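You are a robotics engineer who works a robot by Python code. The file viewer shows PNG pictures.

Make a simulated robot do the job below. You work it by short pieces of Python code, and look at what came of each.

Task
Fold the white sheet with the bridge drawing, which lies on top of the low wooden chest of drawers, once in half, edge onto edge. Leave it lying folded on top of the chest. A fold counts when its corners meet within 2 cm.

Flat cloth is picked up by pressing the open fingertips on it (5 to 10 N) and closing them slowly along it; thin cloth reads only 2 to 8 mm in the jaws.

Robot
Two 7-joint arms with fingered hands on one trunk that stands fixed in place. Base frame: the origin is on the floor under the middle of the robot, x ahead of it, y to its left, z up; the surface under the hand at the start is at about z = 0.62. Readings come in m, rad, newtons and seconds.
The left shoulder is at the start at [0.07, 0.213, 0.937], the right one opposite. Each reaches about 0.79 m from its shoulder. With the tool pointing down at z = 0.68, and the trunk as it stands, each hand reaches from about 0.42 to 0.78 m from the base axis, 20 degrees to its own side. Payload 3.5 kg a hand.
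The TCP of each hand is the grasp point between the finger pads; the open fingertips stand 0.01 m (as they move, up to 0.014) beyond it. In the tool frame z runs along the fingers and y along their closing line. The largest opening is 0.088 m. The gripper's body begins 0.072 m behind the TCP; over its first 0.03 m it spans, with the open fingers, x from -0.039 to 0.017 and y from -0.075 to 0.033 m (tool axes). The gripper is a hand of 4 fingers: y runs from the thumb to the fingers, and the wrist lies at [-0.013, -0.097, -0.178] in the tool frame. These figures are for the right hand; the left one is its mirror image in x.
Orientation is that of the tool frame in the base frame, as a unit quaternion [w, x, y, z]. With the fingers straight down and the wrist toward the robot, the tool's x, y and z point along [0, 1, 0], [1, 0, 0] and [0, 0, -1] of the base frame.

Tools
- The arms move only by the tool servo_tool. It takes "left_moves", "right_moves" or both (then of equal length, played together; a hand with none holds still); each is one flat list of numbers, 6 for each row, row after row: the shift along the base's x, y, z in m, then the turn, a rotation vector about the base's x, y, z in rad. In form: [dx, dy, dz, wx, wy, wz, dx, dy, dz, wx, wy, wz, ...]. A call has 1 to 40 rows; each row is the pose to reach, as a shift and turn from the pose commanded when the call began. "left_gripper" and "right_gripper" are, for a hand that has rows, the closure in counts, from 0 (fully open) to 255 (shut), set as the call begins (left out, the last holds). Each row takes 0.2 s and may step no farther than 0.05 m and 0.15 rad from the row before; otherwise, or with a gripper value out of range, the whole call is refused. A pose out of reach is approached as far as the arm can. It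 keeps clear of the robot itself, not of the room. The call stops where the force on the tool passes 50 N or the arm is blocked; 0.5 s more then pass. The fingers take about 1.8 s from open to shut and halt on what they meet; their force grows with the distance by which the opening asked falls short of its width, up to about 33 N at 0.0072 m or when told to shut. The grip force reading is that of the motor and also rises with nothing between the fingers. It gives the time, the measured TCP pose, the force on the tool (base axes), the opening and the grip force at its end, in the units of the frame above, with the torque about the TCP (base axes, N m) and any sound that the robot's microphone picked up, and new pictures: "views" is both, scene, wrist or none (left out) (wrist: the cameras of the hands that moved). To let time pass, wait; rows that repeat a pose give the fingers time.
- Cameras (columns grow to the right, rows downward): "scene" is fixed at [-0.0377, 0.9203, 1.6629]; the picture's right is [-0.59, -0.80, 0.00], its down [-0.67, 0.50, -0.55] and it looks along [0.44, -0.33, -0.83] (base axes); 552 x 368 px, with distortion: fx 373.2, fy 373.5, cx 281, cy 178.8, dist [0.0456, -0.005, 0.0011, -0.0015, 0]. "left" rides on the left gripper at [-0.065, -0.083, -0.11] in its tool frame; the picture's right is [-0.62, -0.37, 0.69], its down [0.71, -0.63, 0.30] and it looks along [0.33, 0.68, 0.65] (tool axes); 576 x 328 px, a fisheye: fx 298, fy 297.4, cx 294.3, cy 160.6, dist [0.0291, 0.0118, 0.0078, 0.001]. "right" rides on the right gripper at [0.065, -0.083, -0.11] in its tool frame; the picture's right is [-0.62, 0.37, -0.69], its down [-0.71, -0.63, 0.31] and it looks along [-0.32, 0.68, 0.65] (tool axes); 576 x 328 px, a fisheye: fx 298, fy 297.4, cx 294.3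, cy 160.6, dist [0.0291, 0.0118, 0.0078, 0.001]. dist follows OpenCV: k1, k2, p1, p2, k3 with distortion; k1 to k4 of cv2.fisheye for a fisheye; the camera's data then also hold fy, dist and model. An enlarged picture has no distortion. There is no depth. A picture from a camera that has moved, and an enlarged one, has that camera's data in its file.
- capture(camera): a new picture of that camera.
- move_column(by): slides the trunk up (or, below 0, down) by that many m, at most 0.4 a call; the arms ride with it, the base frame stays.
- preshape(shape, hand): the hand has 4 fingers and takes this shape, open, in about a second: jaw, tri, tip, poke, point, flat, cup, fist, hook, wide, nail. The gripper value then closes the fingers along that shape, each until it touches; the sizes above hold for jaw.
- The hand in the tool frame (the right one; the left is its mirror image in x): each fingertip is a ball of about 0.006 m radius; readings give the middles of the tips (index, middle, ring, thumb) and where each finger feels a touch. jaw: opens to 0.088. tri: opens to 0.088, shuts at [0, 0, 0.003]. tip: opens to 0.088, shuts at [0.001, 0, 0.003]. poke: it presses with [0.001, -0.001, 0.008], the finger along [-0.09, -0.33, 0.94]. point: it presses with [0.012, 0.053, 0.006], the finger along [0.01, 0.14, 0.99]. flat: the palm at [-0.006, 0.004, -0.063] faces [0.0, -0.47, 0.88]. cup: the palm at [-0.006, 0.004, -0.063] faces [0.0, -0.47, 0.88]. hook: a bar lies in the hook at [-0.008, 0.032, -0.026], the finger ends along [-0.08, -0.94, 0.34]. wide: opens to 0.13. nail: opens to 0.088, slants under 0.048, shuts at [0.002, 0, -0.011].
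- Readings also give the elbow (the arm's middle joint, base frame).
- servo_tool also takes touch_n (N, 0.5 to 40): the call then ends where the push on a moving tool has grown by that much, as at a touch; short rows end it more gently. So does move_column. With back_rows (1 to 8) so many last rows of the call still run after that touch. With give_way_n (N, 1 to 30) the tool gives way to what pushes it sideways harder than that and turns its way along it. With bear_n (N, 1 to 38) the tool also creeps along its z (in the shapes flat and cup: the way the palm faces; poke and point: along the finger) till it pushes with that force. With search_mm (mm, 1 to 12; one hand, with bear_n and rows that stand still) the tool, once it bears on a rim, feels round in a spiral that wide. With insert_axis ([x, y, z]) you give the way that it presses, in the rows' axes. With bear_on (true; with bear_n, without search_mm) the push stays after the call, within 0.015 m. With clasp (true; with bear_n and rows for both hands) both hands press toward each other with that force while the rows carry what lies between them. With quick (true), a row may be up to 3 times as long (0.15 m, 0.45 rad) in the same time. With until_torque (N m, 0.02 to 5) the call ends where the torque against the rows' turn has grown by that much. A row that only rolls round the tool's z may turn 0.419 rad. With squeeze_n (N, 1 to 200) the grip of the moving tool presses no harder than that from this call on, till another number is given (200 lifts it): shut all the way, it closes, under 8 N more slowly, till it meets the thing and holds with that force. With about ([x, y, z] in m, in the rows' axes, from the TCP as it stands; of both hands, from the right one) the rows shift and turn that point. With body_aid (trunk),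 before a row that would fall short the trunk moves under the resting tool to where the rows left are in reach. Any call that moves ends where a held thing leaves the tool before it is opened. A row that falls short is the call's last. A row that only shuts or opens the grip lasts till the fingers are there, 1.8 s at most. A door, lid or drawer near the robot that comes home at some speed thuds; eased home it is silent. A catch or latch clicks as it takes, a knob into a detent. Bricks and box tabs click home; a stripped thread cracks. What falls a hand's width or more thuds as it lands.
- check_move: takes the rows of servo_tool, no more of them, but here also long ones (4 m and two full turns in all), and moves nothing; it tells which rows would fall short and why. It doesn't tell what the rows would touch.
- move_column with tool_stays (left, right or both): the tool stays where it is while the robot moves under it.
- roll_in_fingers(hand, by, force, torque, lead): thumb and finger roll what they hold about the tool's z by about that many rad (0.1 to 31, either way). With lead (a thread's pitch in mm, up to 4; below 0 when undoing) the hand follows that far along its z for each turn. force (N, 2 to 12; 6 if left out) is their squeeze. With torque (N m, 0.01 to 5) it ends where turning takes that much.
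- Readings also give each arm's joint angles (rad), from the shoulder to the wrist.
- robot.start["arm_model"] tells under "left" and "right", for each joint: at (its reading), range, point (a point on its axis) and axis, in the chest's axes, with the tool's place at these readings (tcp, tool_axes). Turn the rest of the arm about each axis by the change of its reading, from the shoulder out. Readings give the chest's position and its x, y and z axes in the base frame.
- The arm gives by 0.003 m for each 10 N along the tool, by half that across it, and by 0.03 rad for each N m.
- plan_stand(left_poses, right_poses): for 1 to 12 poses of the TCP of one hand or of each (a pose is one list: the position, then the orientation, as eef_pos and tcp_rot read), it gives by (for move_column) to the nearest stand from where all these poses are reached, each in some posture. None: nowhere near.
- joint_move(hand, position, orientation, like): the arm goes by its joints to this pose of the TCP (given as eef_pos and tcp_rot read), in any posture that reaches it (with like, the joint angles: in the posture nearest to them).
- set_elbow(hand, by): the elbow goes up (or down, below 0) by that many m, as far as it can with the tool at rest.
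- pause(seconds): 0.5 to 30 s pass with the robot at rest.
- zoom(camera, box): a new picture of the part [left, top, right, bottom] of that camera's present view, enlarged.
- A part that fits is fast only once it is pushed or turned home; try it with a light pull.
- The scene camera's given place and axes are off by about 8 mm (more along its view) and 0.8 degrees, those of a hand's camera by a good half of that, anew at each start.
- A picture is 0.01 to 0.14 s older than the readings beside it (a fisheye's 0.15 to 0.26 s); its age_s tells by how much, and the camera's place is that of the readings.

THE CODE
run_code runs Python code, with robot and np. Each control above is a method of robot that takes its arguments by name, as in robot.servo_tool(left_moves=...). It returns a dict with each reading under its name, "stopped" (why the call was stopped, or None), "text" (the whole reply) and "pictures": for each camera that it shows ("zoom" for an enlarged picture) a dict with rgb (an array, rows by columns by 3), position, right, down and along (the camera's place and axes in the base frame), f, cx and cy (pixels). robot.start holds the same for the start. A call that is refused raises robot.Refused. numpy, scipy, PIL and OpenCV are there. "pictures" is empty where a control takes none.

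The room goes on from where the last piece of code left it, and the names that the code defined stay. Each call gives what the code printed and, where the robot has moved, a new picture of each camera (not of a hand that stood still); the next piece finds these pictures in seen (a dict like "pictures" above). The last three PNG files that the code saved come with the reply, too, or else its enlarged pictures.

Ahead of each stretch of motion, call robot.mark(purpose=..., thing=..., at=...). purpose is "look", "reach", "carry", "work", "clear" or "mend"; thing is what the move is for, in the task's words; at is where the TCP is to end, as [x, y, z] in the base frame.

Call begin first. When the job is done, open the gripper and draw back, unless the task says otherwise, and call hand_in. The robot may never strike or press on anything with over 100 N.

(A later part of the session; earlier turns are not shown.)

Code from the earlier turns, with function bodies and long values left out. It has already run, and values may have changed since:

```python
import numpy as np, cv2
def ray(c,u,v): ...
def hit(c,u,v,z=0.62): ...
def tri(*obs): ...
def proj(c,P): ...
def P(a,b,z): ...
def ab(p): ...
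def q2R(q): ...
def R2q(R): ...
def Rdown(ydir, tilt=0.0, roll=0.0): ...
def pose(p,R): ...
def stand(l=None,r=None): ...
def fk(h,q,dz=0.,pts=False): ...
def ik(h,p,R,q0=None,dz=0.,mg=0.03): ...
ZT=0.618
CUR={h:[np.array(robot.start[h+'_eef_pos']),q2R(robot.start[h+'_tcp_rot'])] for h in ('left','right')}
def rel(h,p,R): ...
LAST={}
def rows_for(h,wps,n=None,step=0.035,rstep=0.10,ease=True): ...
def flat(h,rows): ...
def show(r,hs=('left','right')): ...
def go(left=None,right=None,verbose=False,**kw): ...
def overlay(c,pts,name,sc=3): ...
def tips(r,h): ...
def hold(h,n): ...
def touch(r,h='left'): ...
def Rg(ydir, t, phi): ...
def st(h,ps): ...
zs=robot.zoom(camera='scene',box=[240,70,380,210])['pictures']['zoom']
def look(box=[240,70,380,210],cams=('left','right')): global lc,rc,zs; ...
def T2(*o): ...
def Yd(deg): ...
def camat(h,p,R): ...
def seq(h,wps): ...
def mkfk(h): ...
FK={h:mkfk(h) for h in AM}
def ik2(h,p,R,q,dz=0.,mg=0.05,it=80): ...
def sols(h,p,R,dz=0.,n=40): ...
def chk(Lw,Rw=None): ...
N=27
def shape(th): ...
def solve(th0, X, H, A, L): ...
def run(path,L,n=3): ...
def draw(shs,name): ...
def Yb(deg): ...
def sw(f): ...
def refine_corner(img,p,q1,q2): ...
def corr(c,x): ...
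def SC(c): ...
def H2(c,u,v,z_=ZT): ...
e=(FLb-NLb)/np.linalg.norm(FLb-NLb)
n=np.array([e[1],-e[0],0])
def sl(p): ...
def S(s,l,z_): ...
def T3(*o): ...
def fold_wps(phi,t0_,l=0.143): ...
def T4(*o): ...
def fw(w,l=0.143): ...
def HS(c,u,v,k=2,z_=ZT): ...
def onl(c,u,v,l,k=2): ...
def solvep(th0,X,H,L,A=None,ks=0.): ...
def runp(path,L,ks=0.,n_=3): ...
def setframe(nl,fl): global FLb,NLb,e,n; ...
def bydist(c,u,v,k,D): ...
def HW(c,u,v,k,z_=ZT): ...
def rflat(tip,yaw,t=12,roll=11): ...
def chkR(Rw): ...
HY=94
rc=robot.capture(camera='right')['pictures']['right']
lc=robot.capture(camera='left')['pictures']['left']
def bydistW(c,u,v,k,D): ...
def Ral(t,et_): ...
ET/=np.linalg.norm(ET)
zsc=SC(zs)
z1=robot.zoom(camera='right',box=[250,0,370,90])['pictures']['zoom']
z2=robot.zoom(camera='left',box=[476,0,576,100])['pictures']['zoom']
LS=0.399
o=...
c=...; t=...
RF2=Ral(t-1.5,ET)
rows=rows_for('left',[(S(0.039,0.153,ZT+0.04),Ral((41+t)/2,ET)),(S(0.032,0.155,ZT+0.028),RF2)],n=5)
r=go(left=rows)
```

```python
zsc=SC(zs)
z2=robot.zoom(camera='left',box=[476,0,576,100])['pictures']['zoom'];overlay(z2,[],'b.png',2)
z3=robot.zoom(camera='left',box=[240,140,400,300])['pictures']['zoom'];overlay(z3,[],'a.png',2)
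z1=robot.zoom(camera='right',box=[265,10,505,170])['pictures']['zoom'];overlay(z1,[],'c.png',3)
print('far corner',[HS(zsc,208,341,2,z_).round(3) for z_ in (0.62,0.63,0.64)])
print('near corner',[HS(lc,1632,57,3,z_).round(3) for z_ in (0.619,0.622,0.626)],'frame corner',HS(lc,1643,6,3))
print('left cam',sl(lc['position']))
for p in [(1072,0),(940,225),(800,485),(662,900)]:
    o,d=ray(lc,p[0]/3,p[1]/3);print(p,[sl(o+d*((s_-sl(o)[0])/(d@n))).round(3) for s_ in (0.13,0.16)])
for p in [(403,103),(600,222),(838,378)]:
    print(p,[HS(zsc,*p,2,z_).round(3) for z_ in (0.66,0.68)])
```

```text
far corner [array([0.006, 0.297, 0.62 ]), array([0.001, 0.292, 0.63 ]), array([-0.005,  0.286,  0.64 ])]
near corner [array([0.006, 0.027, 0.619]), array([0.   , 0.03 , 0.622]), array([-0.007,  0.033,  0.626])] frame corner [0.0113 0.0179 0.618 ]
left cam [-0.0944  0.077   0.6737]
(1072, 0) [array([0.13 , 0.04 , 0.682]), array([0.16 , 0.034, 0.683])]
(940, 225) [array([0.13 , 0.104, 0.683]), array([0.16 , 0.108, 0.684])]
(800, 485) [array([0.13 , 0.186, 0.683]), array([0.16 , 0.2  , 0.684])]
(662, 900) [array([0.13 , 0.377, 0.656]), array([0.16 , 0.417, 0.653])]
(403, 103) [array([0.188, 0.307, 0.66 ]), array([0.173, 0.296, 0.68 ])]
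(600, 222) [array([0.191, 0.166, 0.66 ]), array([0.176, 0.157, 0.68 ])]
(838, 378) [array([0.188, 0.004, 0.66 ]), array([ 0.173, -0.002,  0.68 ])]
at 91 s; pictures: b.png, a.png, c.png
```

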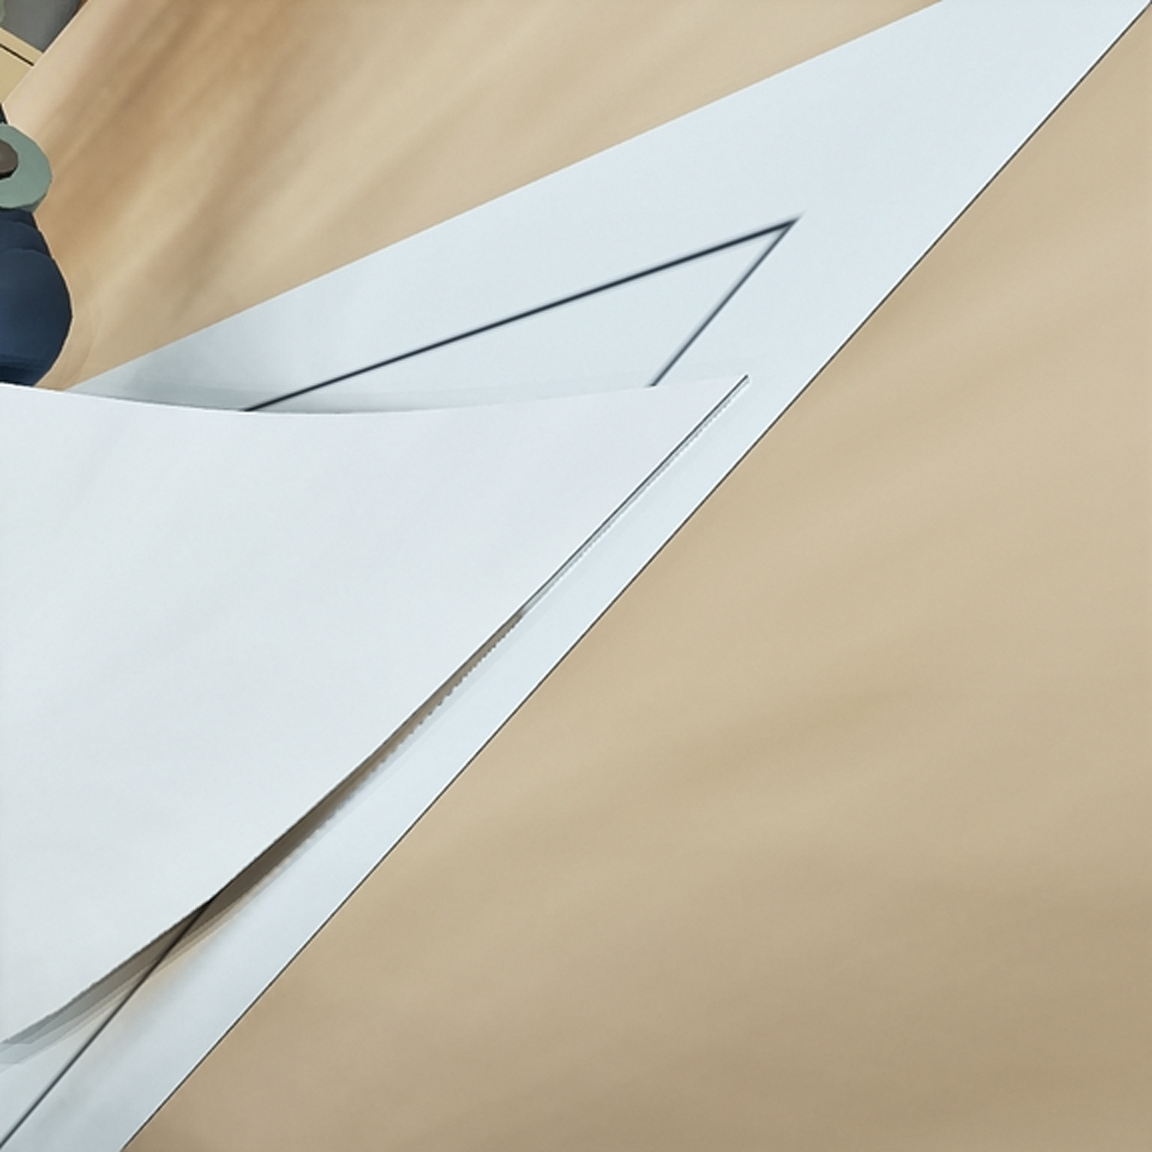

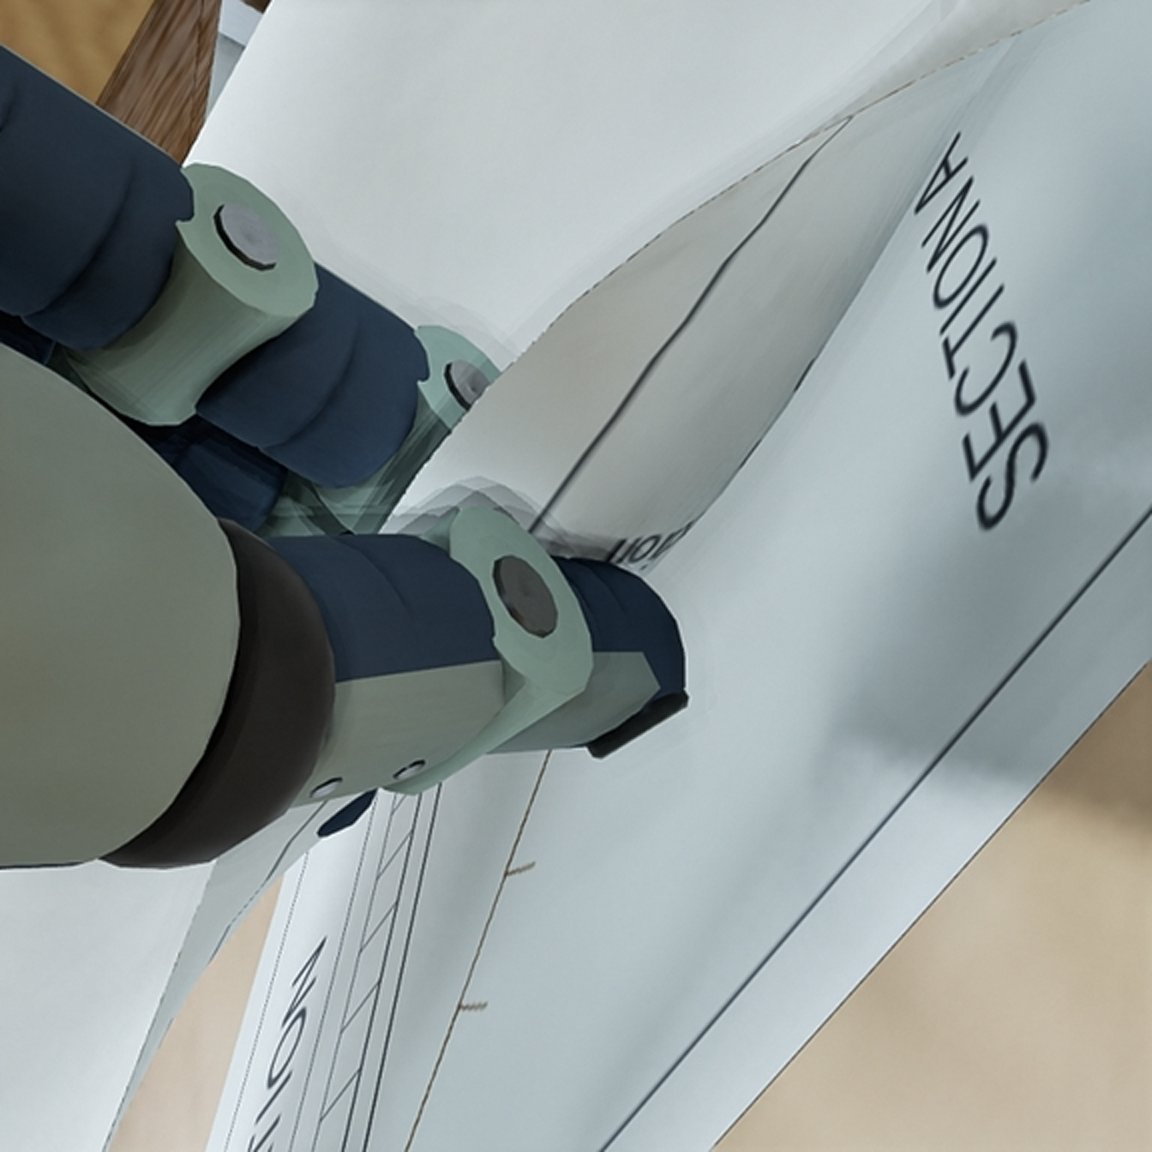

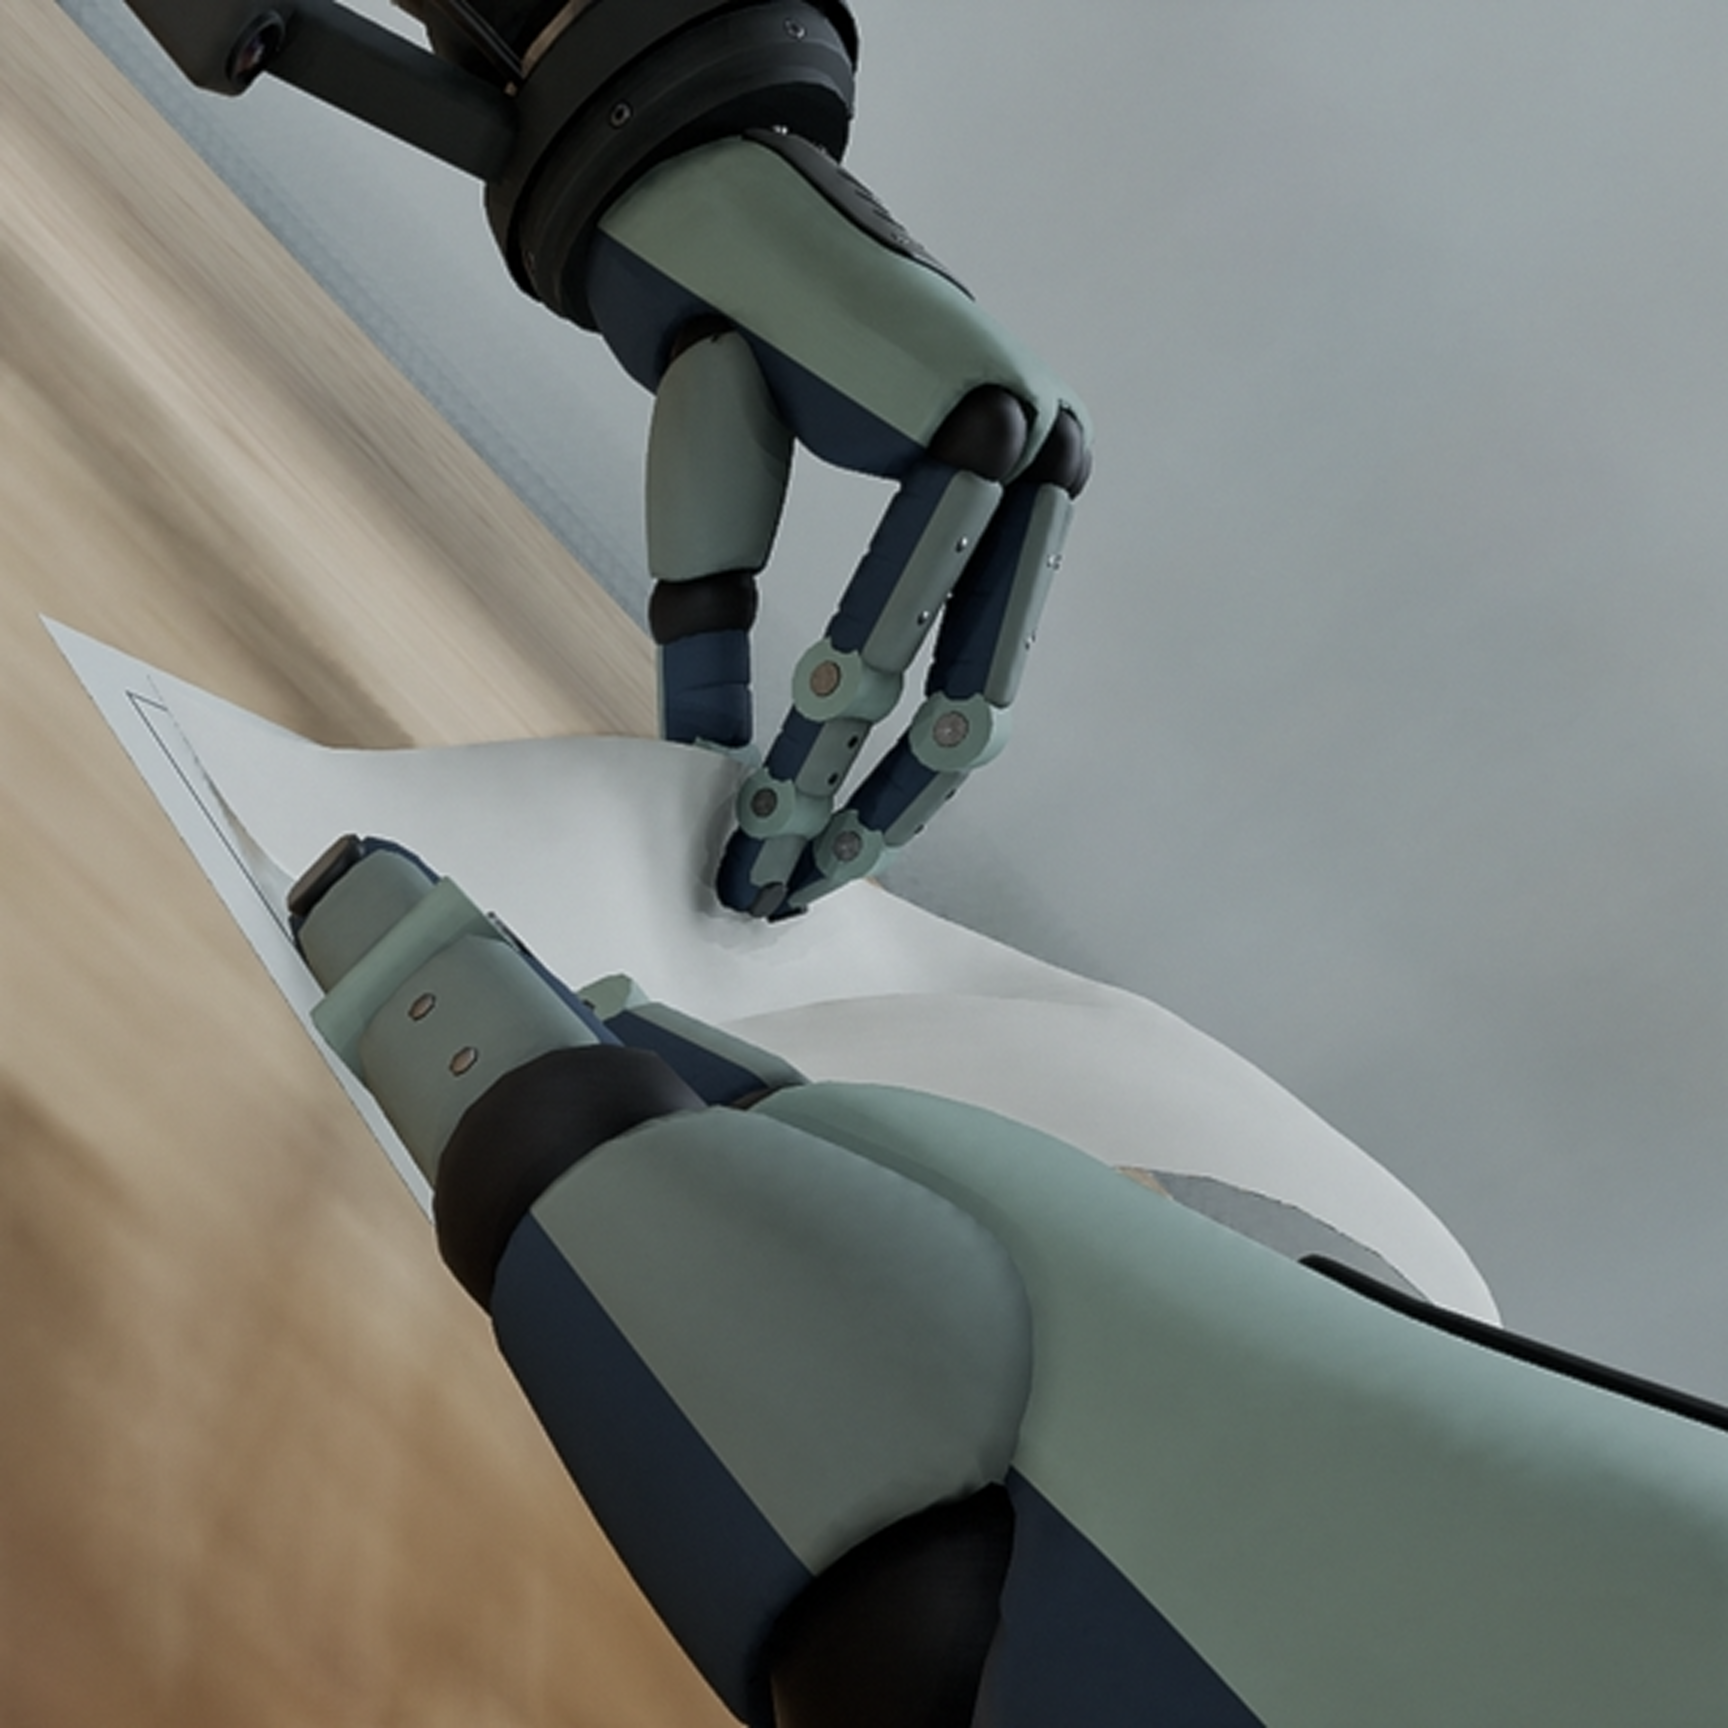

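```python
RF3=Ral(33,ET);print('cmd',sl(CUR['left'][0]))
rows=rows_for('left',[(S(0.026,0.1505,ZT+0.026),RF3)],n=3)
print(robot.check_move(left_moves=flat('left',rows))['text'][:100])
r=go(left=rows);print(sl(r['left_eef_pos']))
FT=np.array([-0.009,0.0885,-0.0157])
CUR['right'][0]=np.array(LAST['right_eef_pos'])
p,R=CUR['right'];tip=p+R.apply(FT);print(sl(tip))
CY=84
w=[(p+[0,0,0.005]-0.003*e,R),rflat(S(0.12,-0.03,0.638),HY),rflat(S(0.165,-0.055,0.675),92,15),rflat(S(0.187,-0.02,0.715),88,18),rflat(S(0.187,0.04,0.715),CY,19)]
rows=rows_for('right',w,step=0.018)
print(len(rows),robot.check_move(right_moves=flat('right',rows))['text'][:200])
print([sl(p+R.apply(FT)).round(3).tolist() for p,R in rows])
for l in (0.12,0.15,0.18):
    for dz in (-0.08,-0.12,-0.16):
        q,ok=ik2('right',*rflat(S(0.187,l,0.626),CY,19),np.array(LAST['right_joint angles']),dz);print(l,dz,ok,q.round(2),ab(FK['right'](q,dz)[2][3]).round(2))
for dz in (-0.08,-0.12,-0.16):
    q,ok=ik2('left',*CUR['left'],np.array(LAST['left_joint angles']),dz);print(dz,ok,q.round(2),ab(FK['left'](q,dz)[2][3]).round(2))
z2=robot.zoom(camera='left',box=[476,0,576,100])['pictures']['zoom'];overlay(z2,[],'b.png',1)
zs=robot.zoom(camera='scene',box=[250,100,390,220])['pictures']['zoom'];overlay(zs,[],'a.png',2)
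```

```text
cmd [0.032 0.155 0.646]
every row is in reach
left fingertips at the last pose, as now bent (base frame): [[0.495, 0.435, 0.
t 91.9 stopped: None
left ab [0.0596 0.1867 0.6444] F [-0.2, 1.0, 0.3] w 0.0 g 7.6 q [1.073, 1.019, 1.424, 0.529, -0.384, -1.614, -1.943]
[0.0272 0.1507 0.6444]
[0.0941 0.0275 0.6231]
17 every row is in reach
right fingertips at the last pose, as now bent (base frame): [[0.405, 0.266, 0.719], [0.424, 0.258, 0.713], [0.429, 0.24, 0.711], [0.361, 0.259, 0.73]]
[[0.094, 0.023, 0.629], [0.096, 0.015, 0.631], [0.1, 0.003, 0.633], [0.107, -0.011, 0.634], [0.115, -0.025, 0.636], [0.126, -0.035, 0.641], [0.141, -0.044, 0.651], [0.156, -0.052, 0.664], [0.166, -0.055, 0.676], [0.173, -0.048, 0.692], [0.181, -0.034, 0.708], [0.187, -0.02, 0.715], [0.19, -0.007, 0.715], [0.191, 0.006, 0.716], [0.19, 0.019, 0.715], [0.189, 0.031, 0.715], [0.187, 0.04, 0.715]]
0.12 -0.08 True [ 1.46 -0.1   1.33  1.6   0.49  0.78 -0.88] [ 0.37 -0.34  0.82]
0.12 -0.12 True [ 1.5  -0.09  1.45  1.64  0.66  0.77 -0.81] [ 0.38 -0.34  0.79]
0.12 -0.16 True [ 1.54 -0.09  1.57  1.66  0.82  0.75 -0.74] [ 0.38 -0.34  0.77]
0.15 -0.08 True [ 1.47 -0.12  1.32  1.48  0.45  0.68 -0.92] [ 0.37 -0.34  0.82]
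0.15 -0.12 True [ 1.51 -0.1   1.43  1.52  0.59  0.68 -0.88] [ 0.37 -0.34  0.8 ]
0.15 -0.16 True [ 1.56 -0.1   1.55  1.54  0.73  0.66 -0.83] [ 0.37 -0.34  0.77]
0.18 -0.08 True [ 1.47 -0.15  1.31  1.34  0.42  0.58 -0.97] [ 0.36 -0.33  0.82]
0.18 -0.12 True [ 1.52 -0.13  1.42  1.38  0.54  0.58 -0.93] [ 0.37 -0.33  0.8 ]
0.18 -0.16 True [ 1.56 -0.13  1.53  1.4   0.67  0.57 -0.9 ] [ 0.37 -0.33  0.77]
-0.08 True [ 1.37  1.16  1.21  0.75 -0.52 -1.56 -1.7 ] [-0.17  0.01  0.82]
-0.12 True [ 1.55  1.2   1.08  0.82 -0.57 -1.56 -1.59] [-0.18  0.01  0.8 ]
-0.16 True [ 1.72  1.22  0.98  0.85 -0.59 -1.57 -1.5 ] [-0.19  0.01  0.78]
at 92 s; pictures: scene, left, b.png, a.png
```

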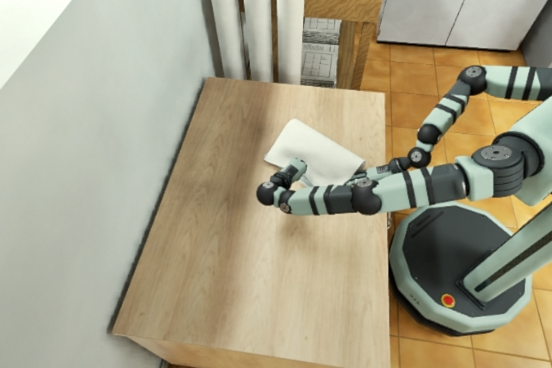

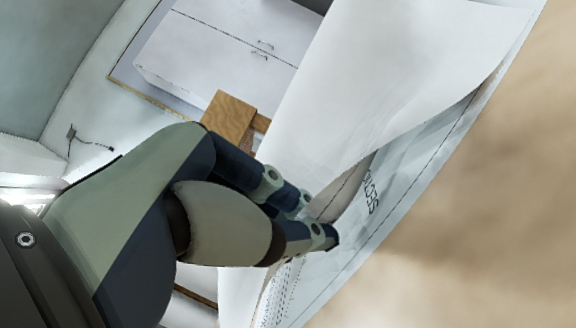

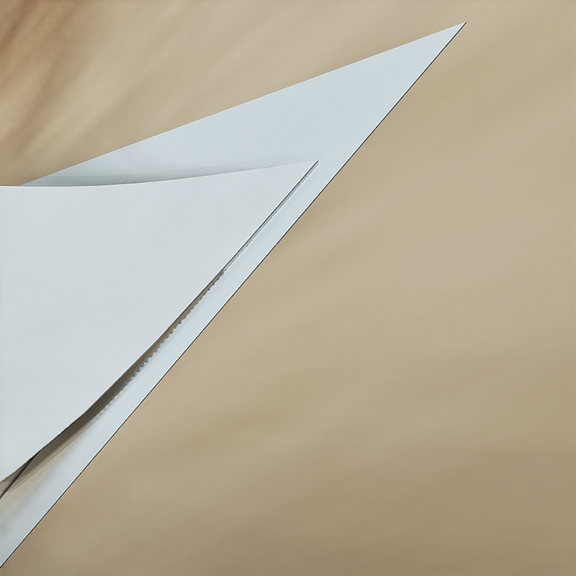

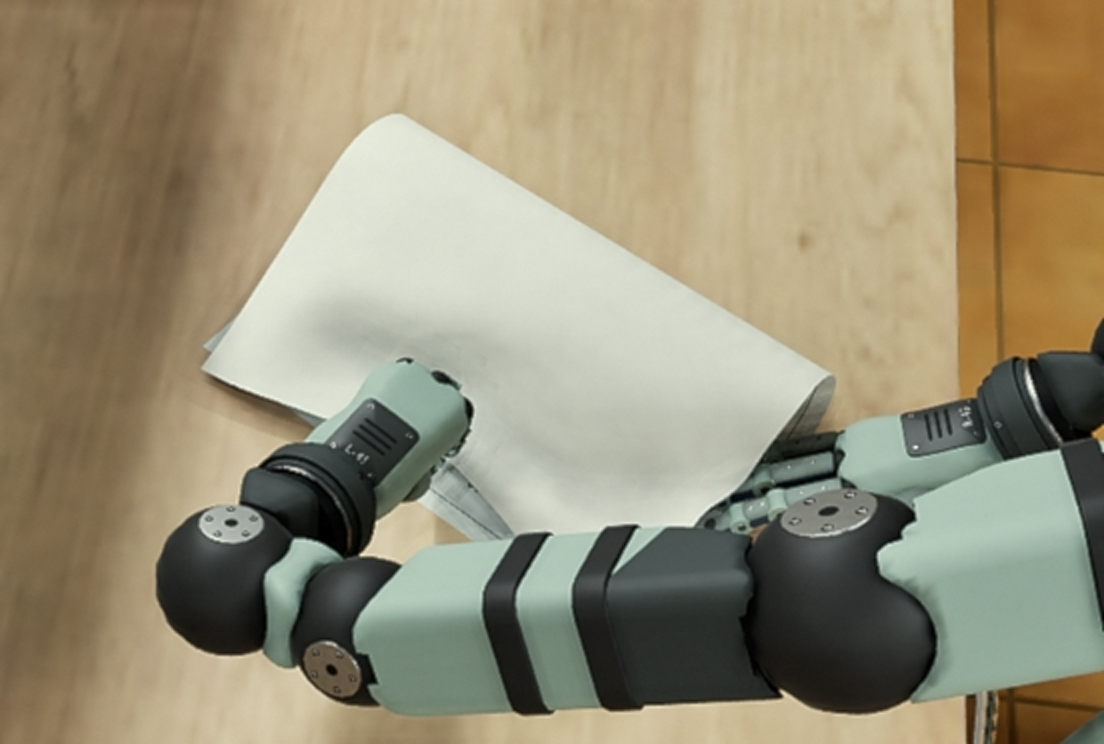

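```python
for l in (0.10,0.16,0.22,0.28):
    print(l,chkR(w+[rflat(S(0.187,l,0.715),CY,19),rflat(S(0.187,l,0.626),CY,19)])[:260])
```

```text
0.1 every row is in reach
0.16 every row is in reach
0.22 every row is in reach
0.28 right hand would fall short: row 7 (row 7: the arm would meet the robot's body; short by 0.045 m and 0.0 rad; the last pose is in reach with the trunk moved by -0.1 m; with body_aid the robot looks for a place from which the rows are in reach)
at 92 s; pictures: scene
```

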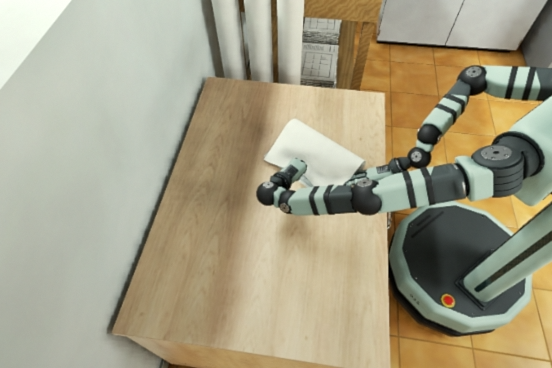

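```python
p,R=CUR['right']
w=[(p+[0,0,0.005]-0.003*e,R),rflat(S(0.12,-0.03,0.638),HY),rflat(S(0.165,-0.055,0.675),92,15),rflat(S(0.187,-0.015,0.715),88,18),rflat(S(0.187,0.09,0.718),CY,19),rflat(S(0.187,0.17,0.703),CY,19)]
rows=rows_for('right',w,step=0.02)
robot.mark(purpose='reach',thing='fold of the white sheet with the bridge drawing',at=[float(x) for x in w[-1][0]])
r=go(right=rows);print([sl(t).round(3) for t in tips(r,'right')])
look(box=[250,100,390,220])
```

```text
t 97.0 stopped: None
right ab [0.1787 0.0381 0.6613] F [0.0, 0.6, -0.4] w 0.0804 g 0.1 q [1.436, -0.12, 1.333, 1.401, 0.41, 0.63, -1.004]
[array([0.175, 0.154, 0.709]), array([0.187, 0.171, 0.704]), array([0.206, 0.172, 0.701]), array([0.174, 0.11 , 0.72 ])]
at 97 s; pictures: scene, right, a.png, b.png, c.png
```

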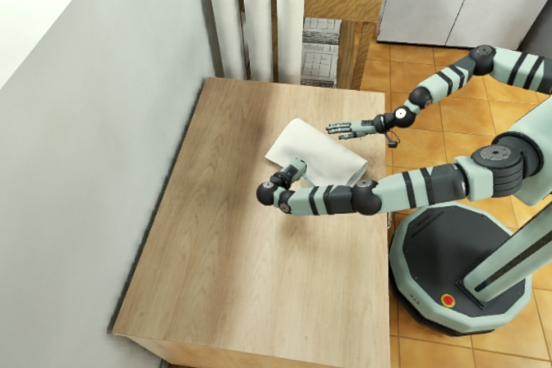

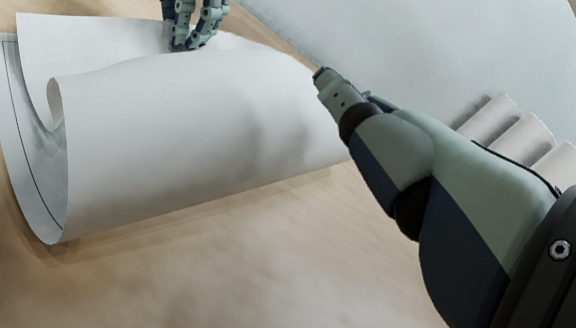

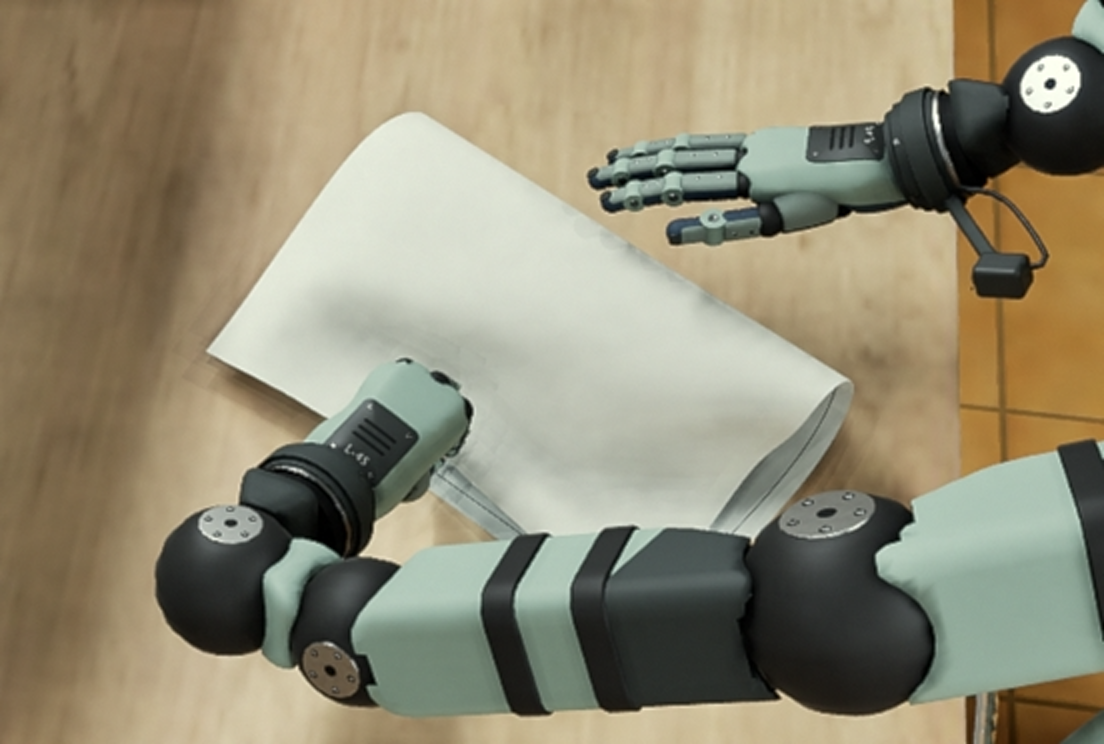

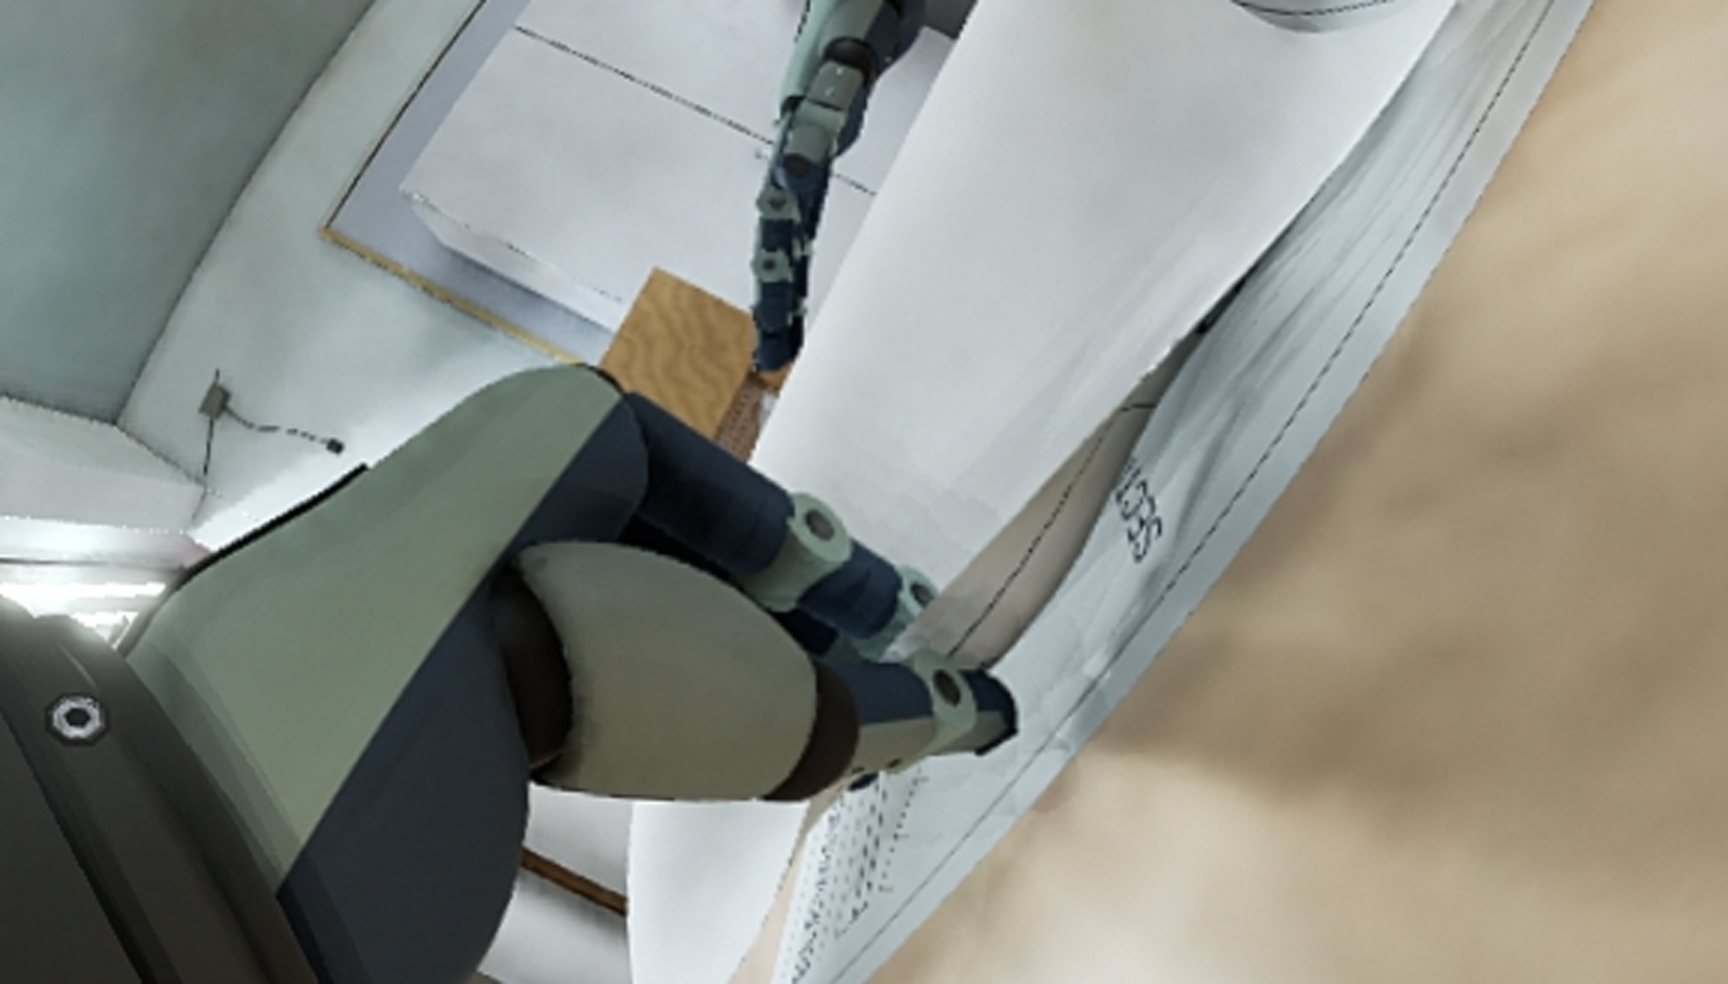

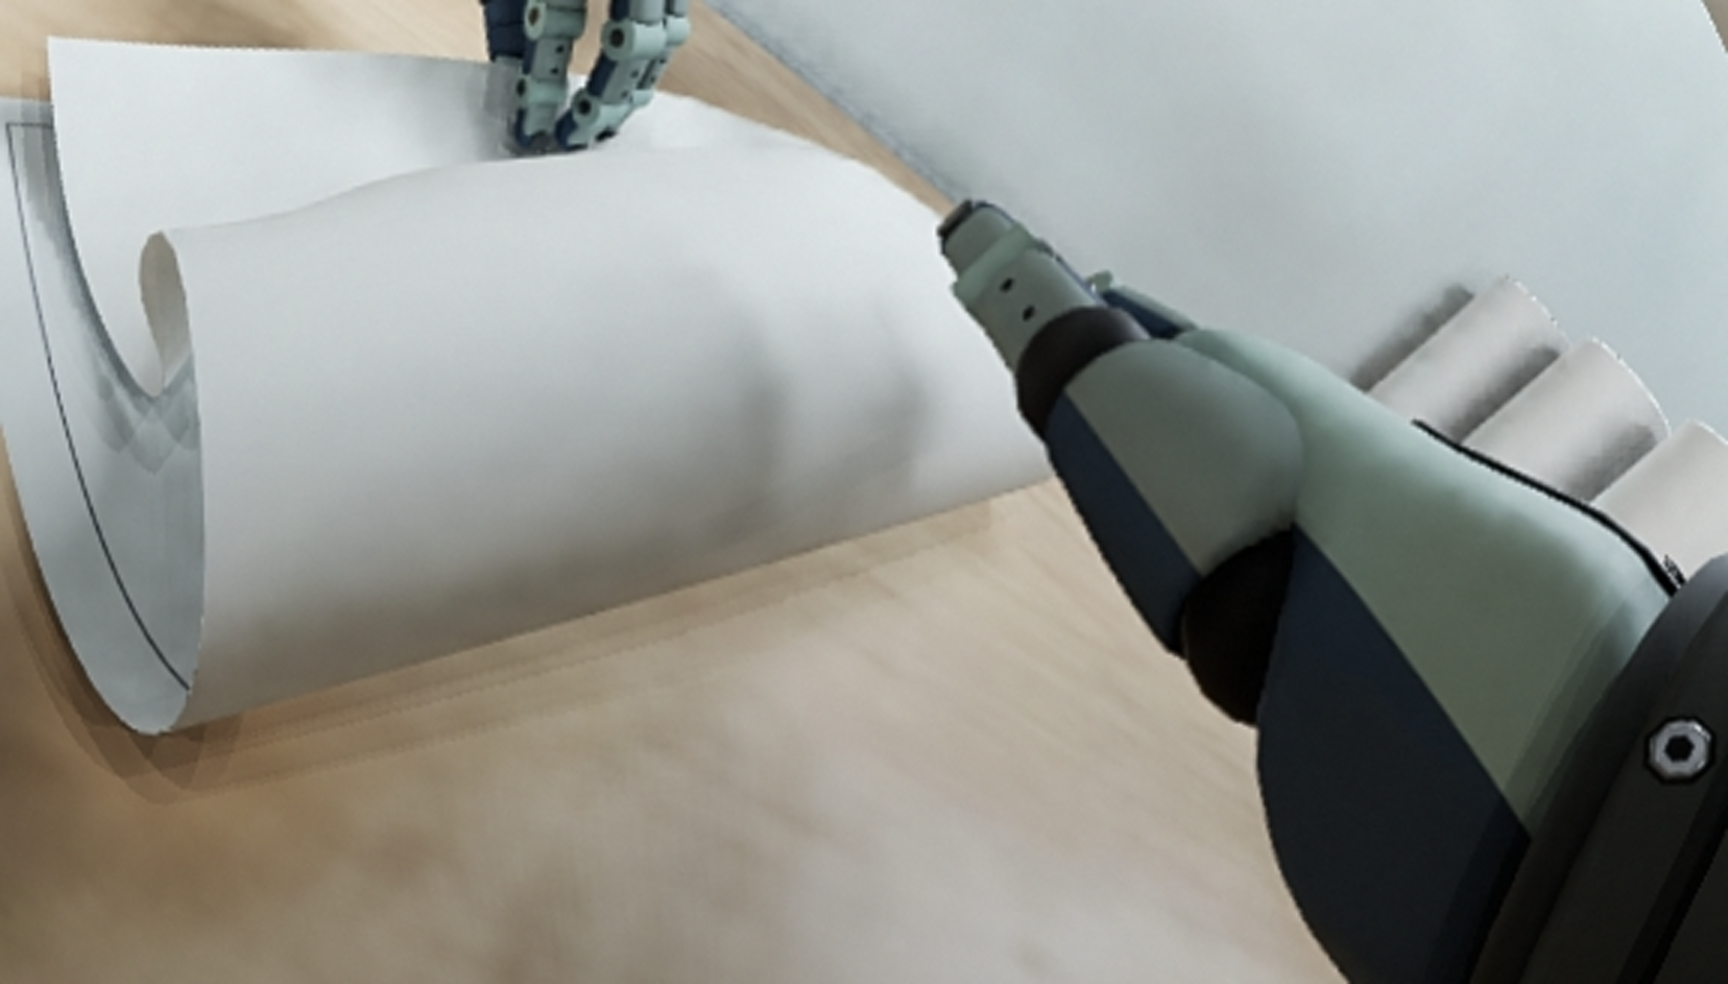

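```python
zsc=SC(zs)
print('bottom short edge, left cam',[HS(lc,*p,3).round(3) for p in [(1593,0),(1400,330),(1170,650),(875,975)]])
print('bottom near edge, right cam',[HS(rc,*p,3).round(3) for p in [(0,430),(30,560)]],'frame',[HS(rc,*p,3).round(3) for p in [(8,124),(45,350),(70,450)]])
print('scene near edge',HS(zsc,778,512),HS(zsc,810,475),'short',HS(zsc,470,538),HS(zsc,420,500))
z2=robot.zoom(camera='left',box=[460,0,560,100])['pictures']['zoom'];overlay(z2,[],'b.png',2)
z1=robot.zoom(camera='right',box=[0,0,150,260])['pictures']['zoom'];overlay(z1,[],'c.png',2)
z4=robot.zoom(camera='scene',box=[255,140,305,180])['pictures']['zoom'];overlay(z4,[],'a.png',2)
for p in [(50,37)]:
    print('flap near corner by dist',[sl(q).round(3) for q in bydistW(rc,*p,3,0.144)])
print('far corner',[HS(zsc,206,351,2,z_).round(3) for z_ in (0.62,0.63,0.64)])
```

```text
bottom short edge, left cam [array([0.01 , 0.014, 0.618]), array([0.009, 0.065, 0.618]), array([0.008, 0.12 , 0.618]), array([0.01 , 0.213, 0.618])]
bottom near edge, right cam [array([ 0.105, -0.007,  0.618]), array([ 0.131, -0.008,  0.618])] frame [array([0.017, 0.006, 0.618]), array([0.088, 0.004, 0.618]), array([0.111, 0.004, 0.618])]
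scene near edge [ 0.1233 -0.0107  0.618 ] [ 0.1545 -0.01    0.618 ] short [0.0018 0.1036 0.618 ] [0.003  0.1392 0.618 ]
flap near corner by dist [array([-0.027,  0.02 ,  0.616]), array([0.035, 0.007, 0.65 ])]
far corner [array([0.   , 0.293, 0.62 ]), array([-0.005,  0.288,  0.63 ]), array([-0.01 ,  0.282,  0.64 ])]
at 97 s; pictures: b.png, c.png, a.png
```

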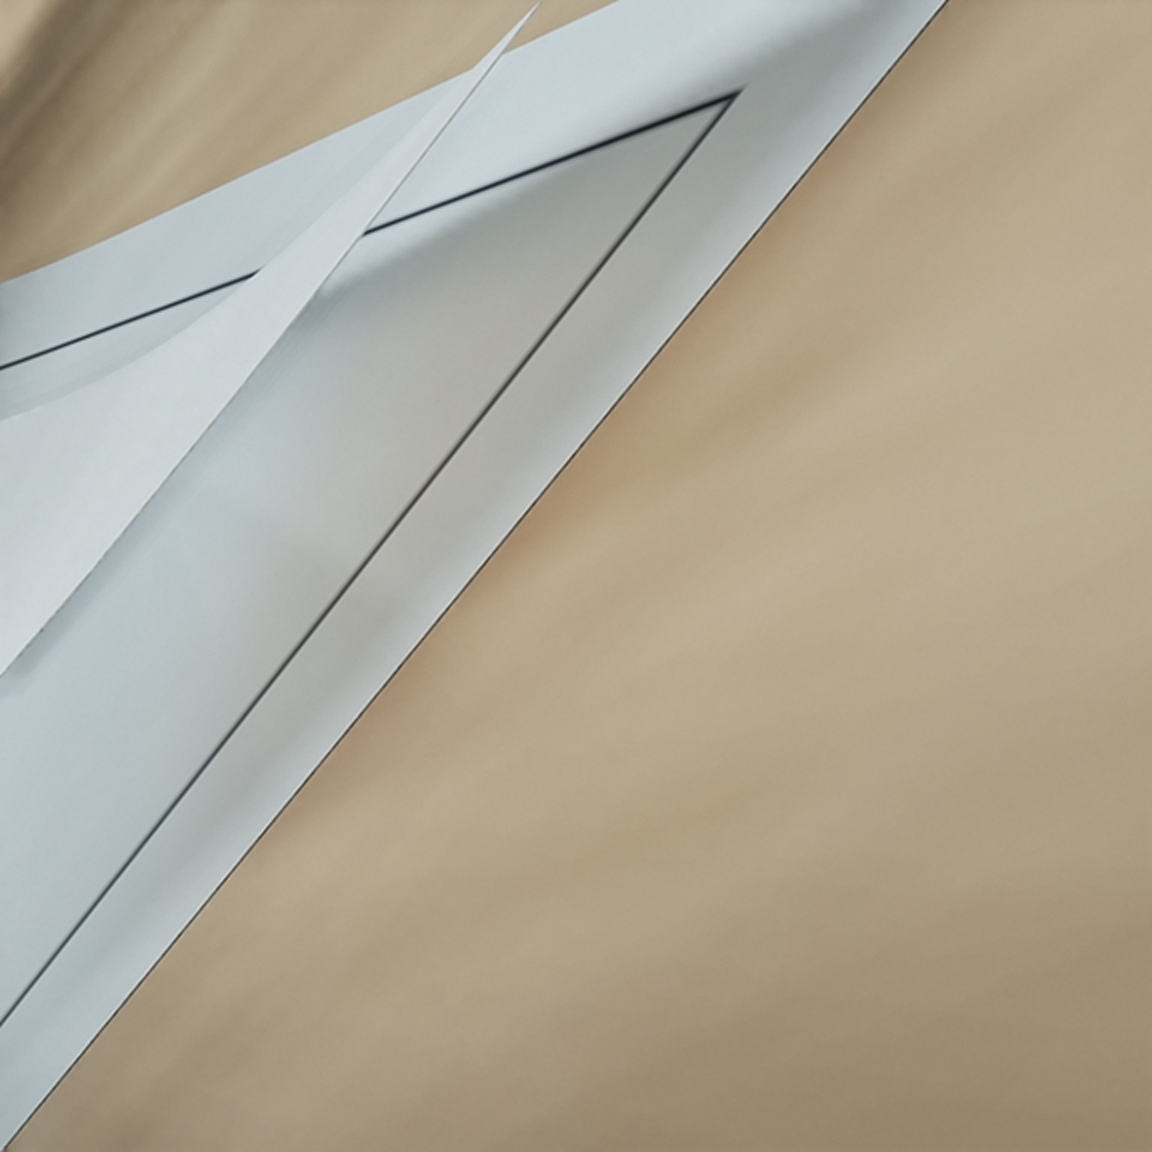

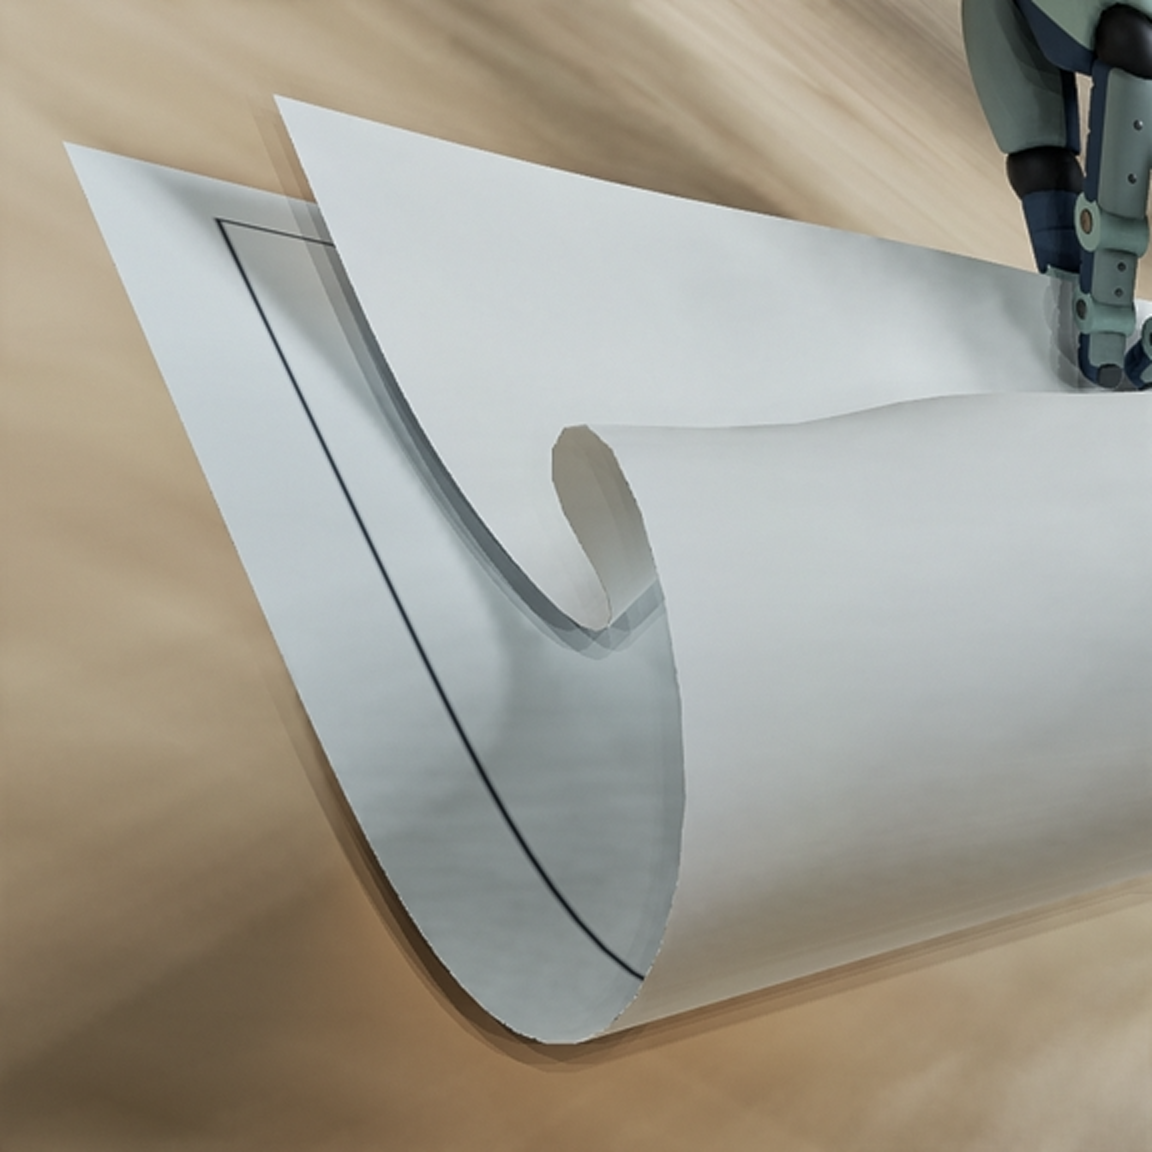

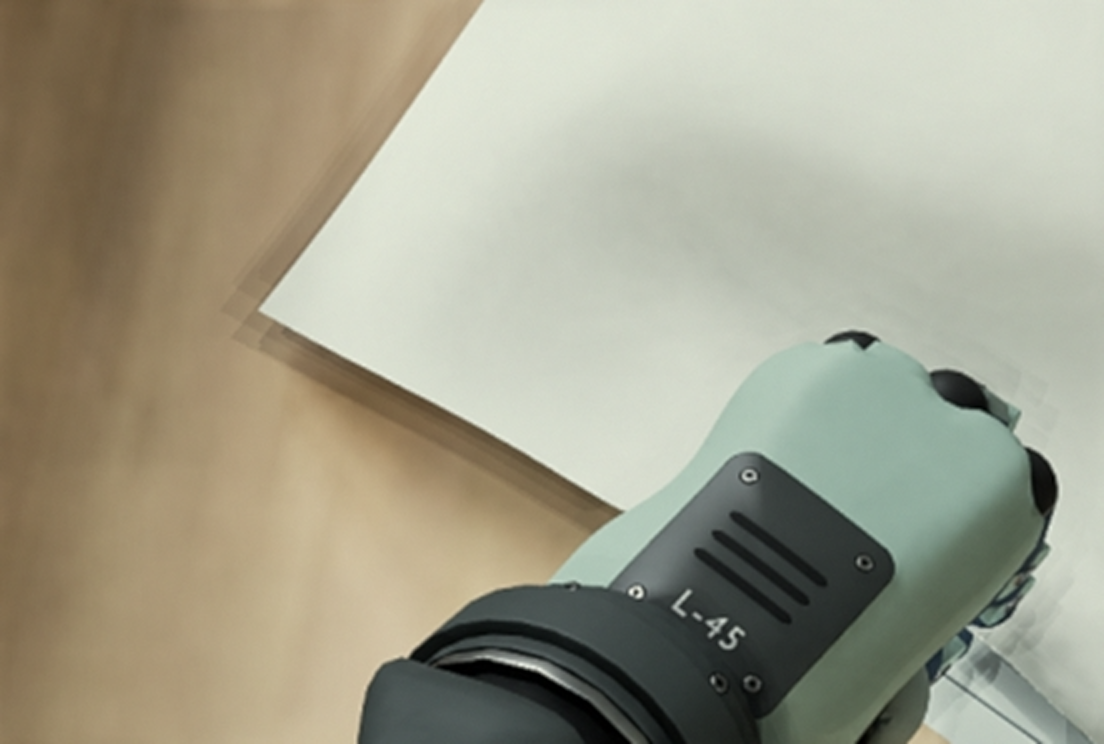

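```python
print('frame corner',T4((z1,217,219,2),(z2,741,91,2)),HS(z1,217,219),HS(z2,741,91),'NL',HS(z1,64,141))
print('flap corner',T4((z1,274,94,2),(z2,541,0,2)))
print('near edge',[HS(z1,*p).round(4) for p in [(150,340),(250,573),(300,690)]],[HS(z2,*p).round(4) for p in [(620,0),(0,283)]])
print('flap near edge on l=0.005',[onl(z1,*p,0.005).round(3) for p in [(274,94),(380,350),(480,520),(595,628),(552,460),(585,425),(660,580),(685,780),(640,980),(560,1043),(400,910)]])
print('TCP',sl(LAST['left_eef_pos']))
```

```text
frame corner (array([0.0189, 0.0062, 0.6186]), [0.0008, 0.0008]) [0.0174 0.0057 0.618 ] [0.0199 0.0065 0.618 ] NL [ 0.0062 -0.0048  0.618 ]
flap corner (array([0.0079, 0.0134, 0.6348]), [0.0009, 0.0009])
near edge [array([ 0.0484, -0.0054,  0.618 ]), array([ 0.0909, -0.006 ,  0.618 ]), array([ 0.1099, -0.0063,  0.618 ])] [array([ 0.0394, -0.0044,  0.618 ]), array([ 0.1243, -0.0067,  0.618 ])]
flap near edge on l=0.005 [array([0.044, 0.005, 0.655]), array([0.082, 0.005, 0.647]), array([0.113, 0.005, 0.649]), array([0.139, 0.005, 0.66 ]), array([0.125, 0.005, 0.669]), array([0.129, 0.005, 0.678]), array([0.147, 0.005, 0.675]), array([0.16 , 0.005, 0.661]), array([0.165, 0.005, 0.63 ]), array([0.155, 0.005, 0.598]), array([0.108, 0.005, 0.558])]
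TCP [0.0274 0.151  0.6439]
at 97 s; pictures: none, as the robot has not moved
```

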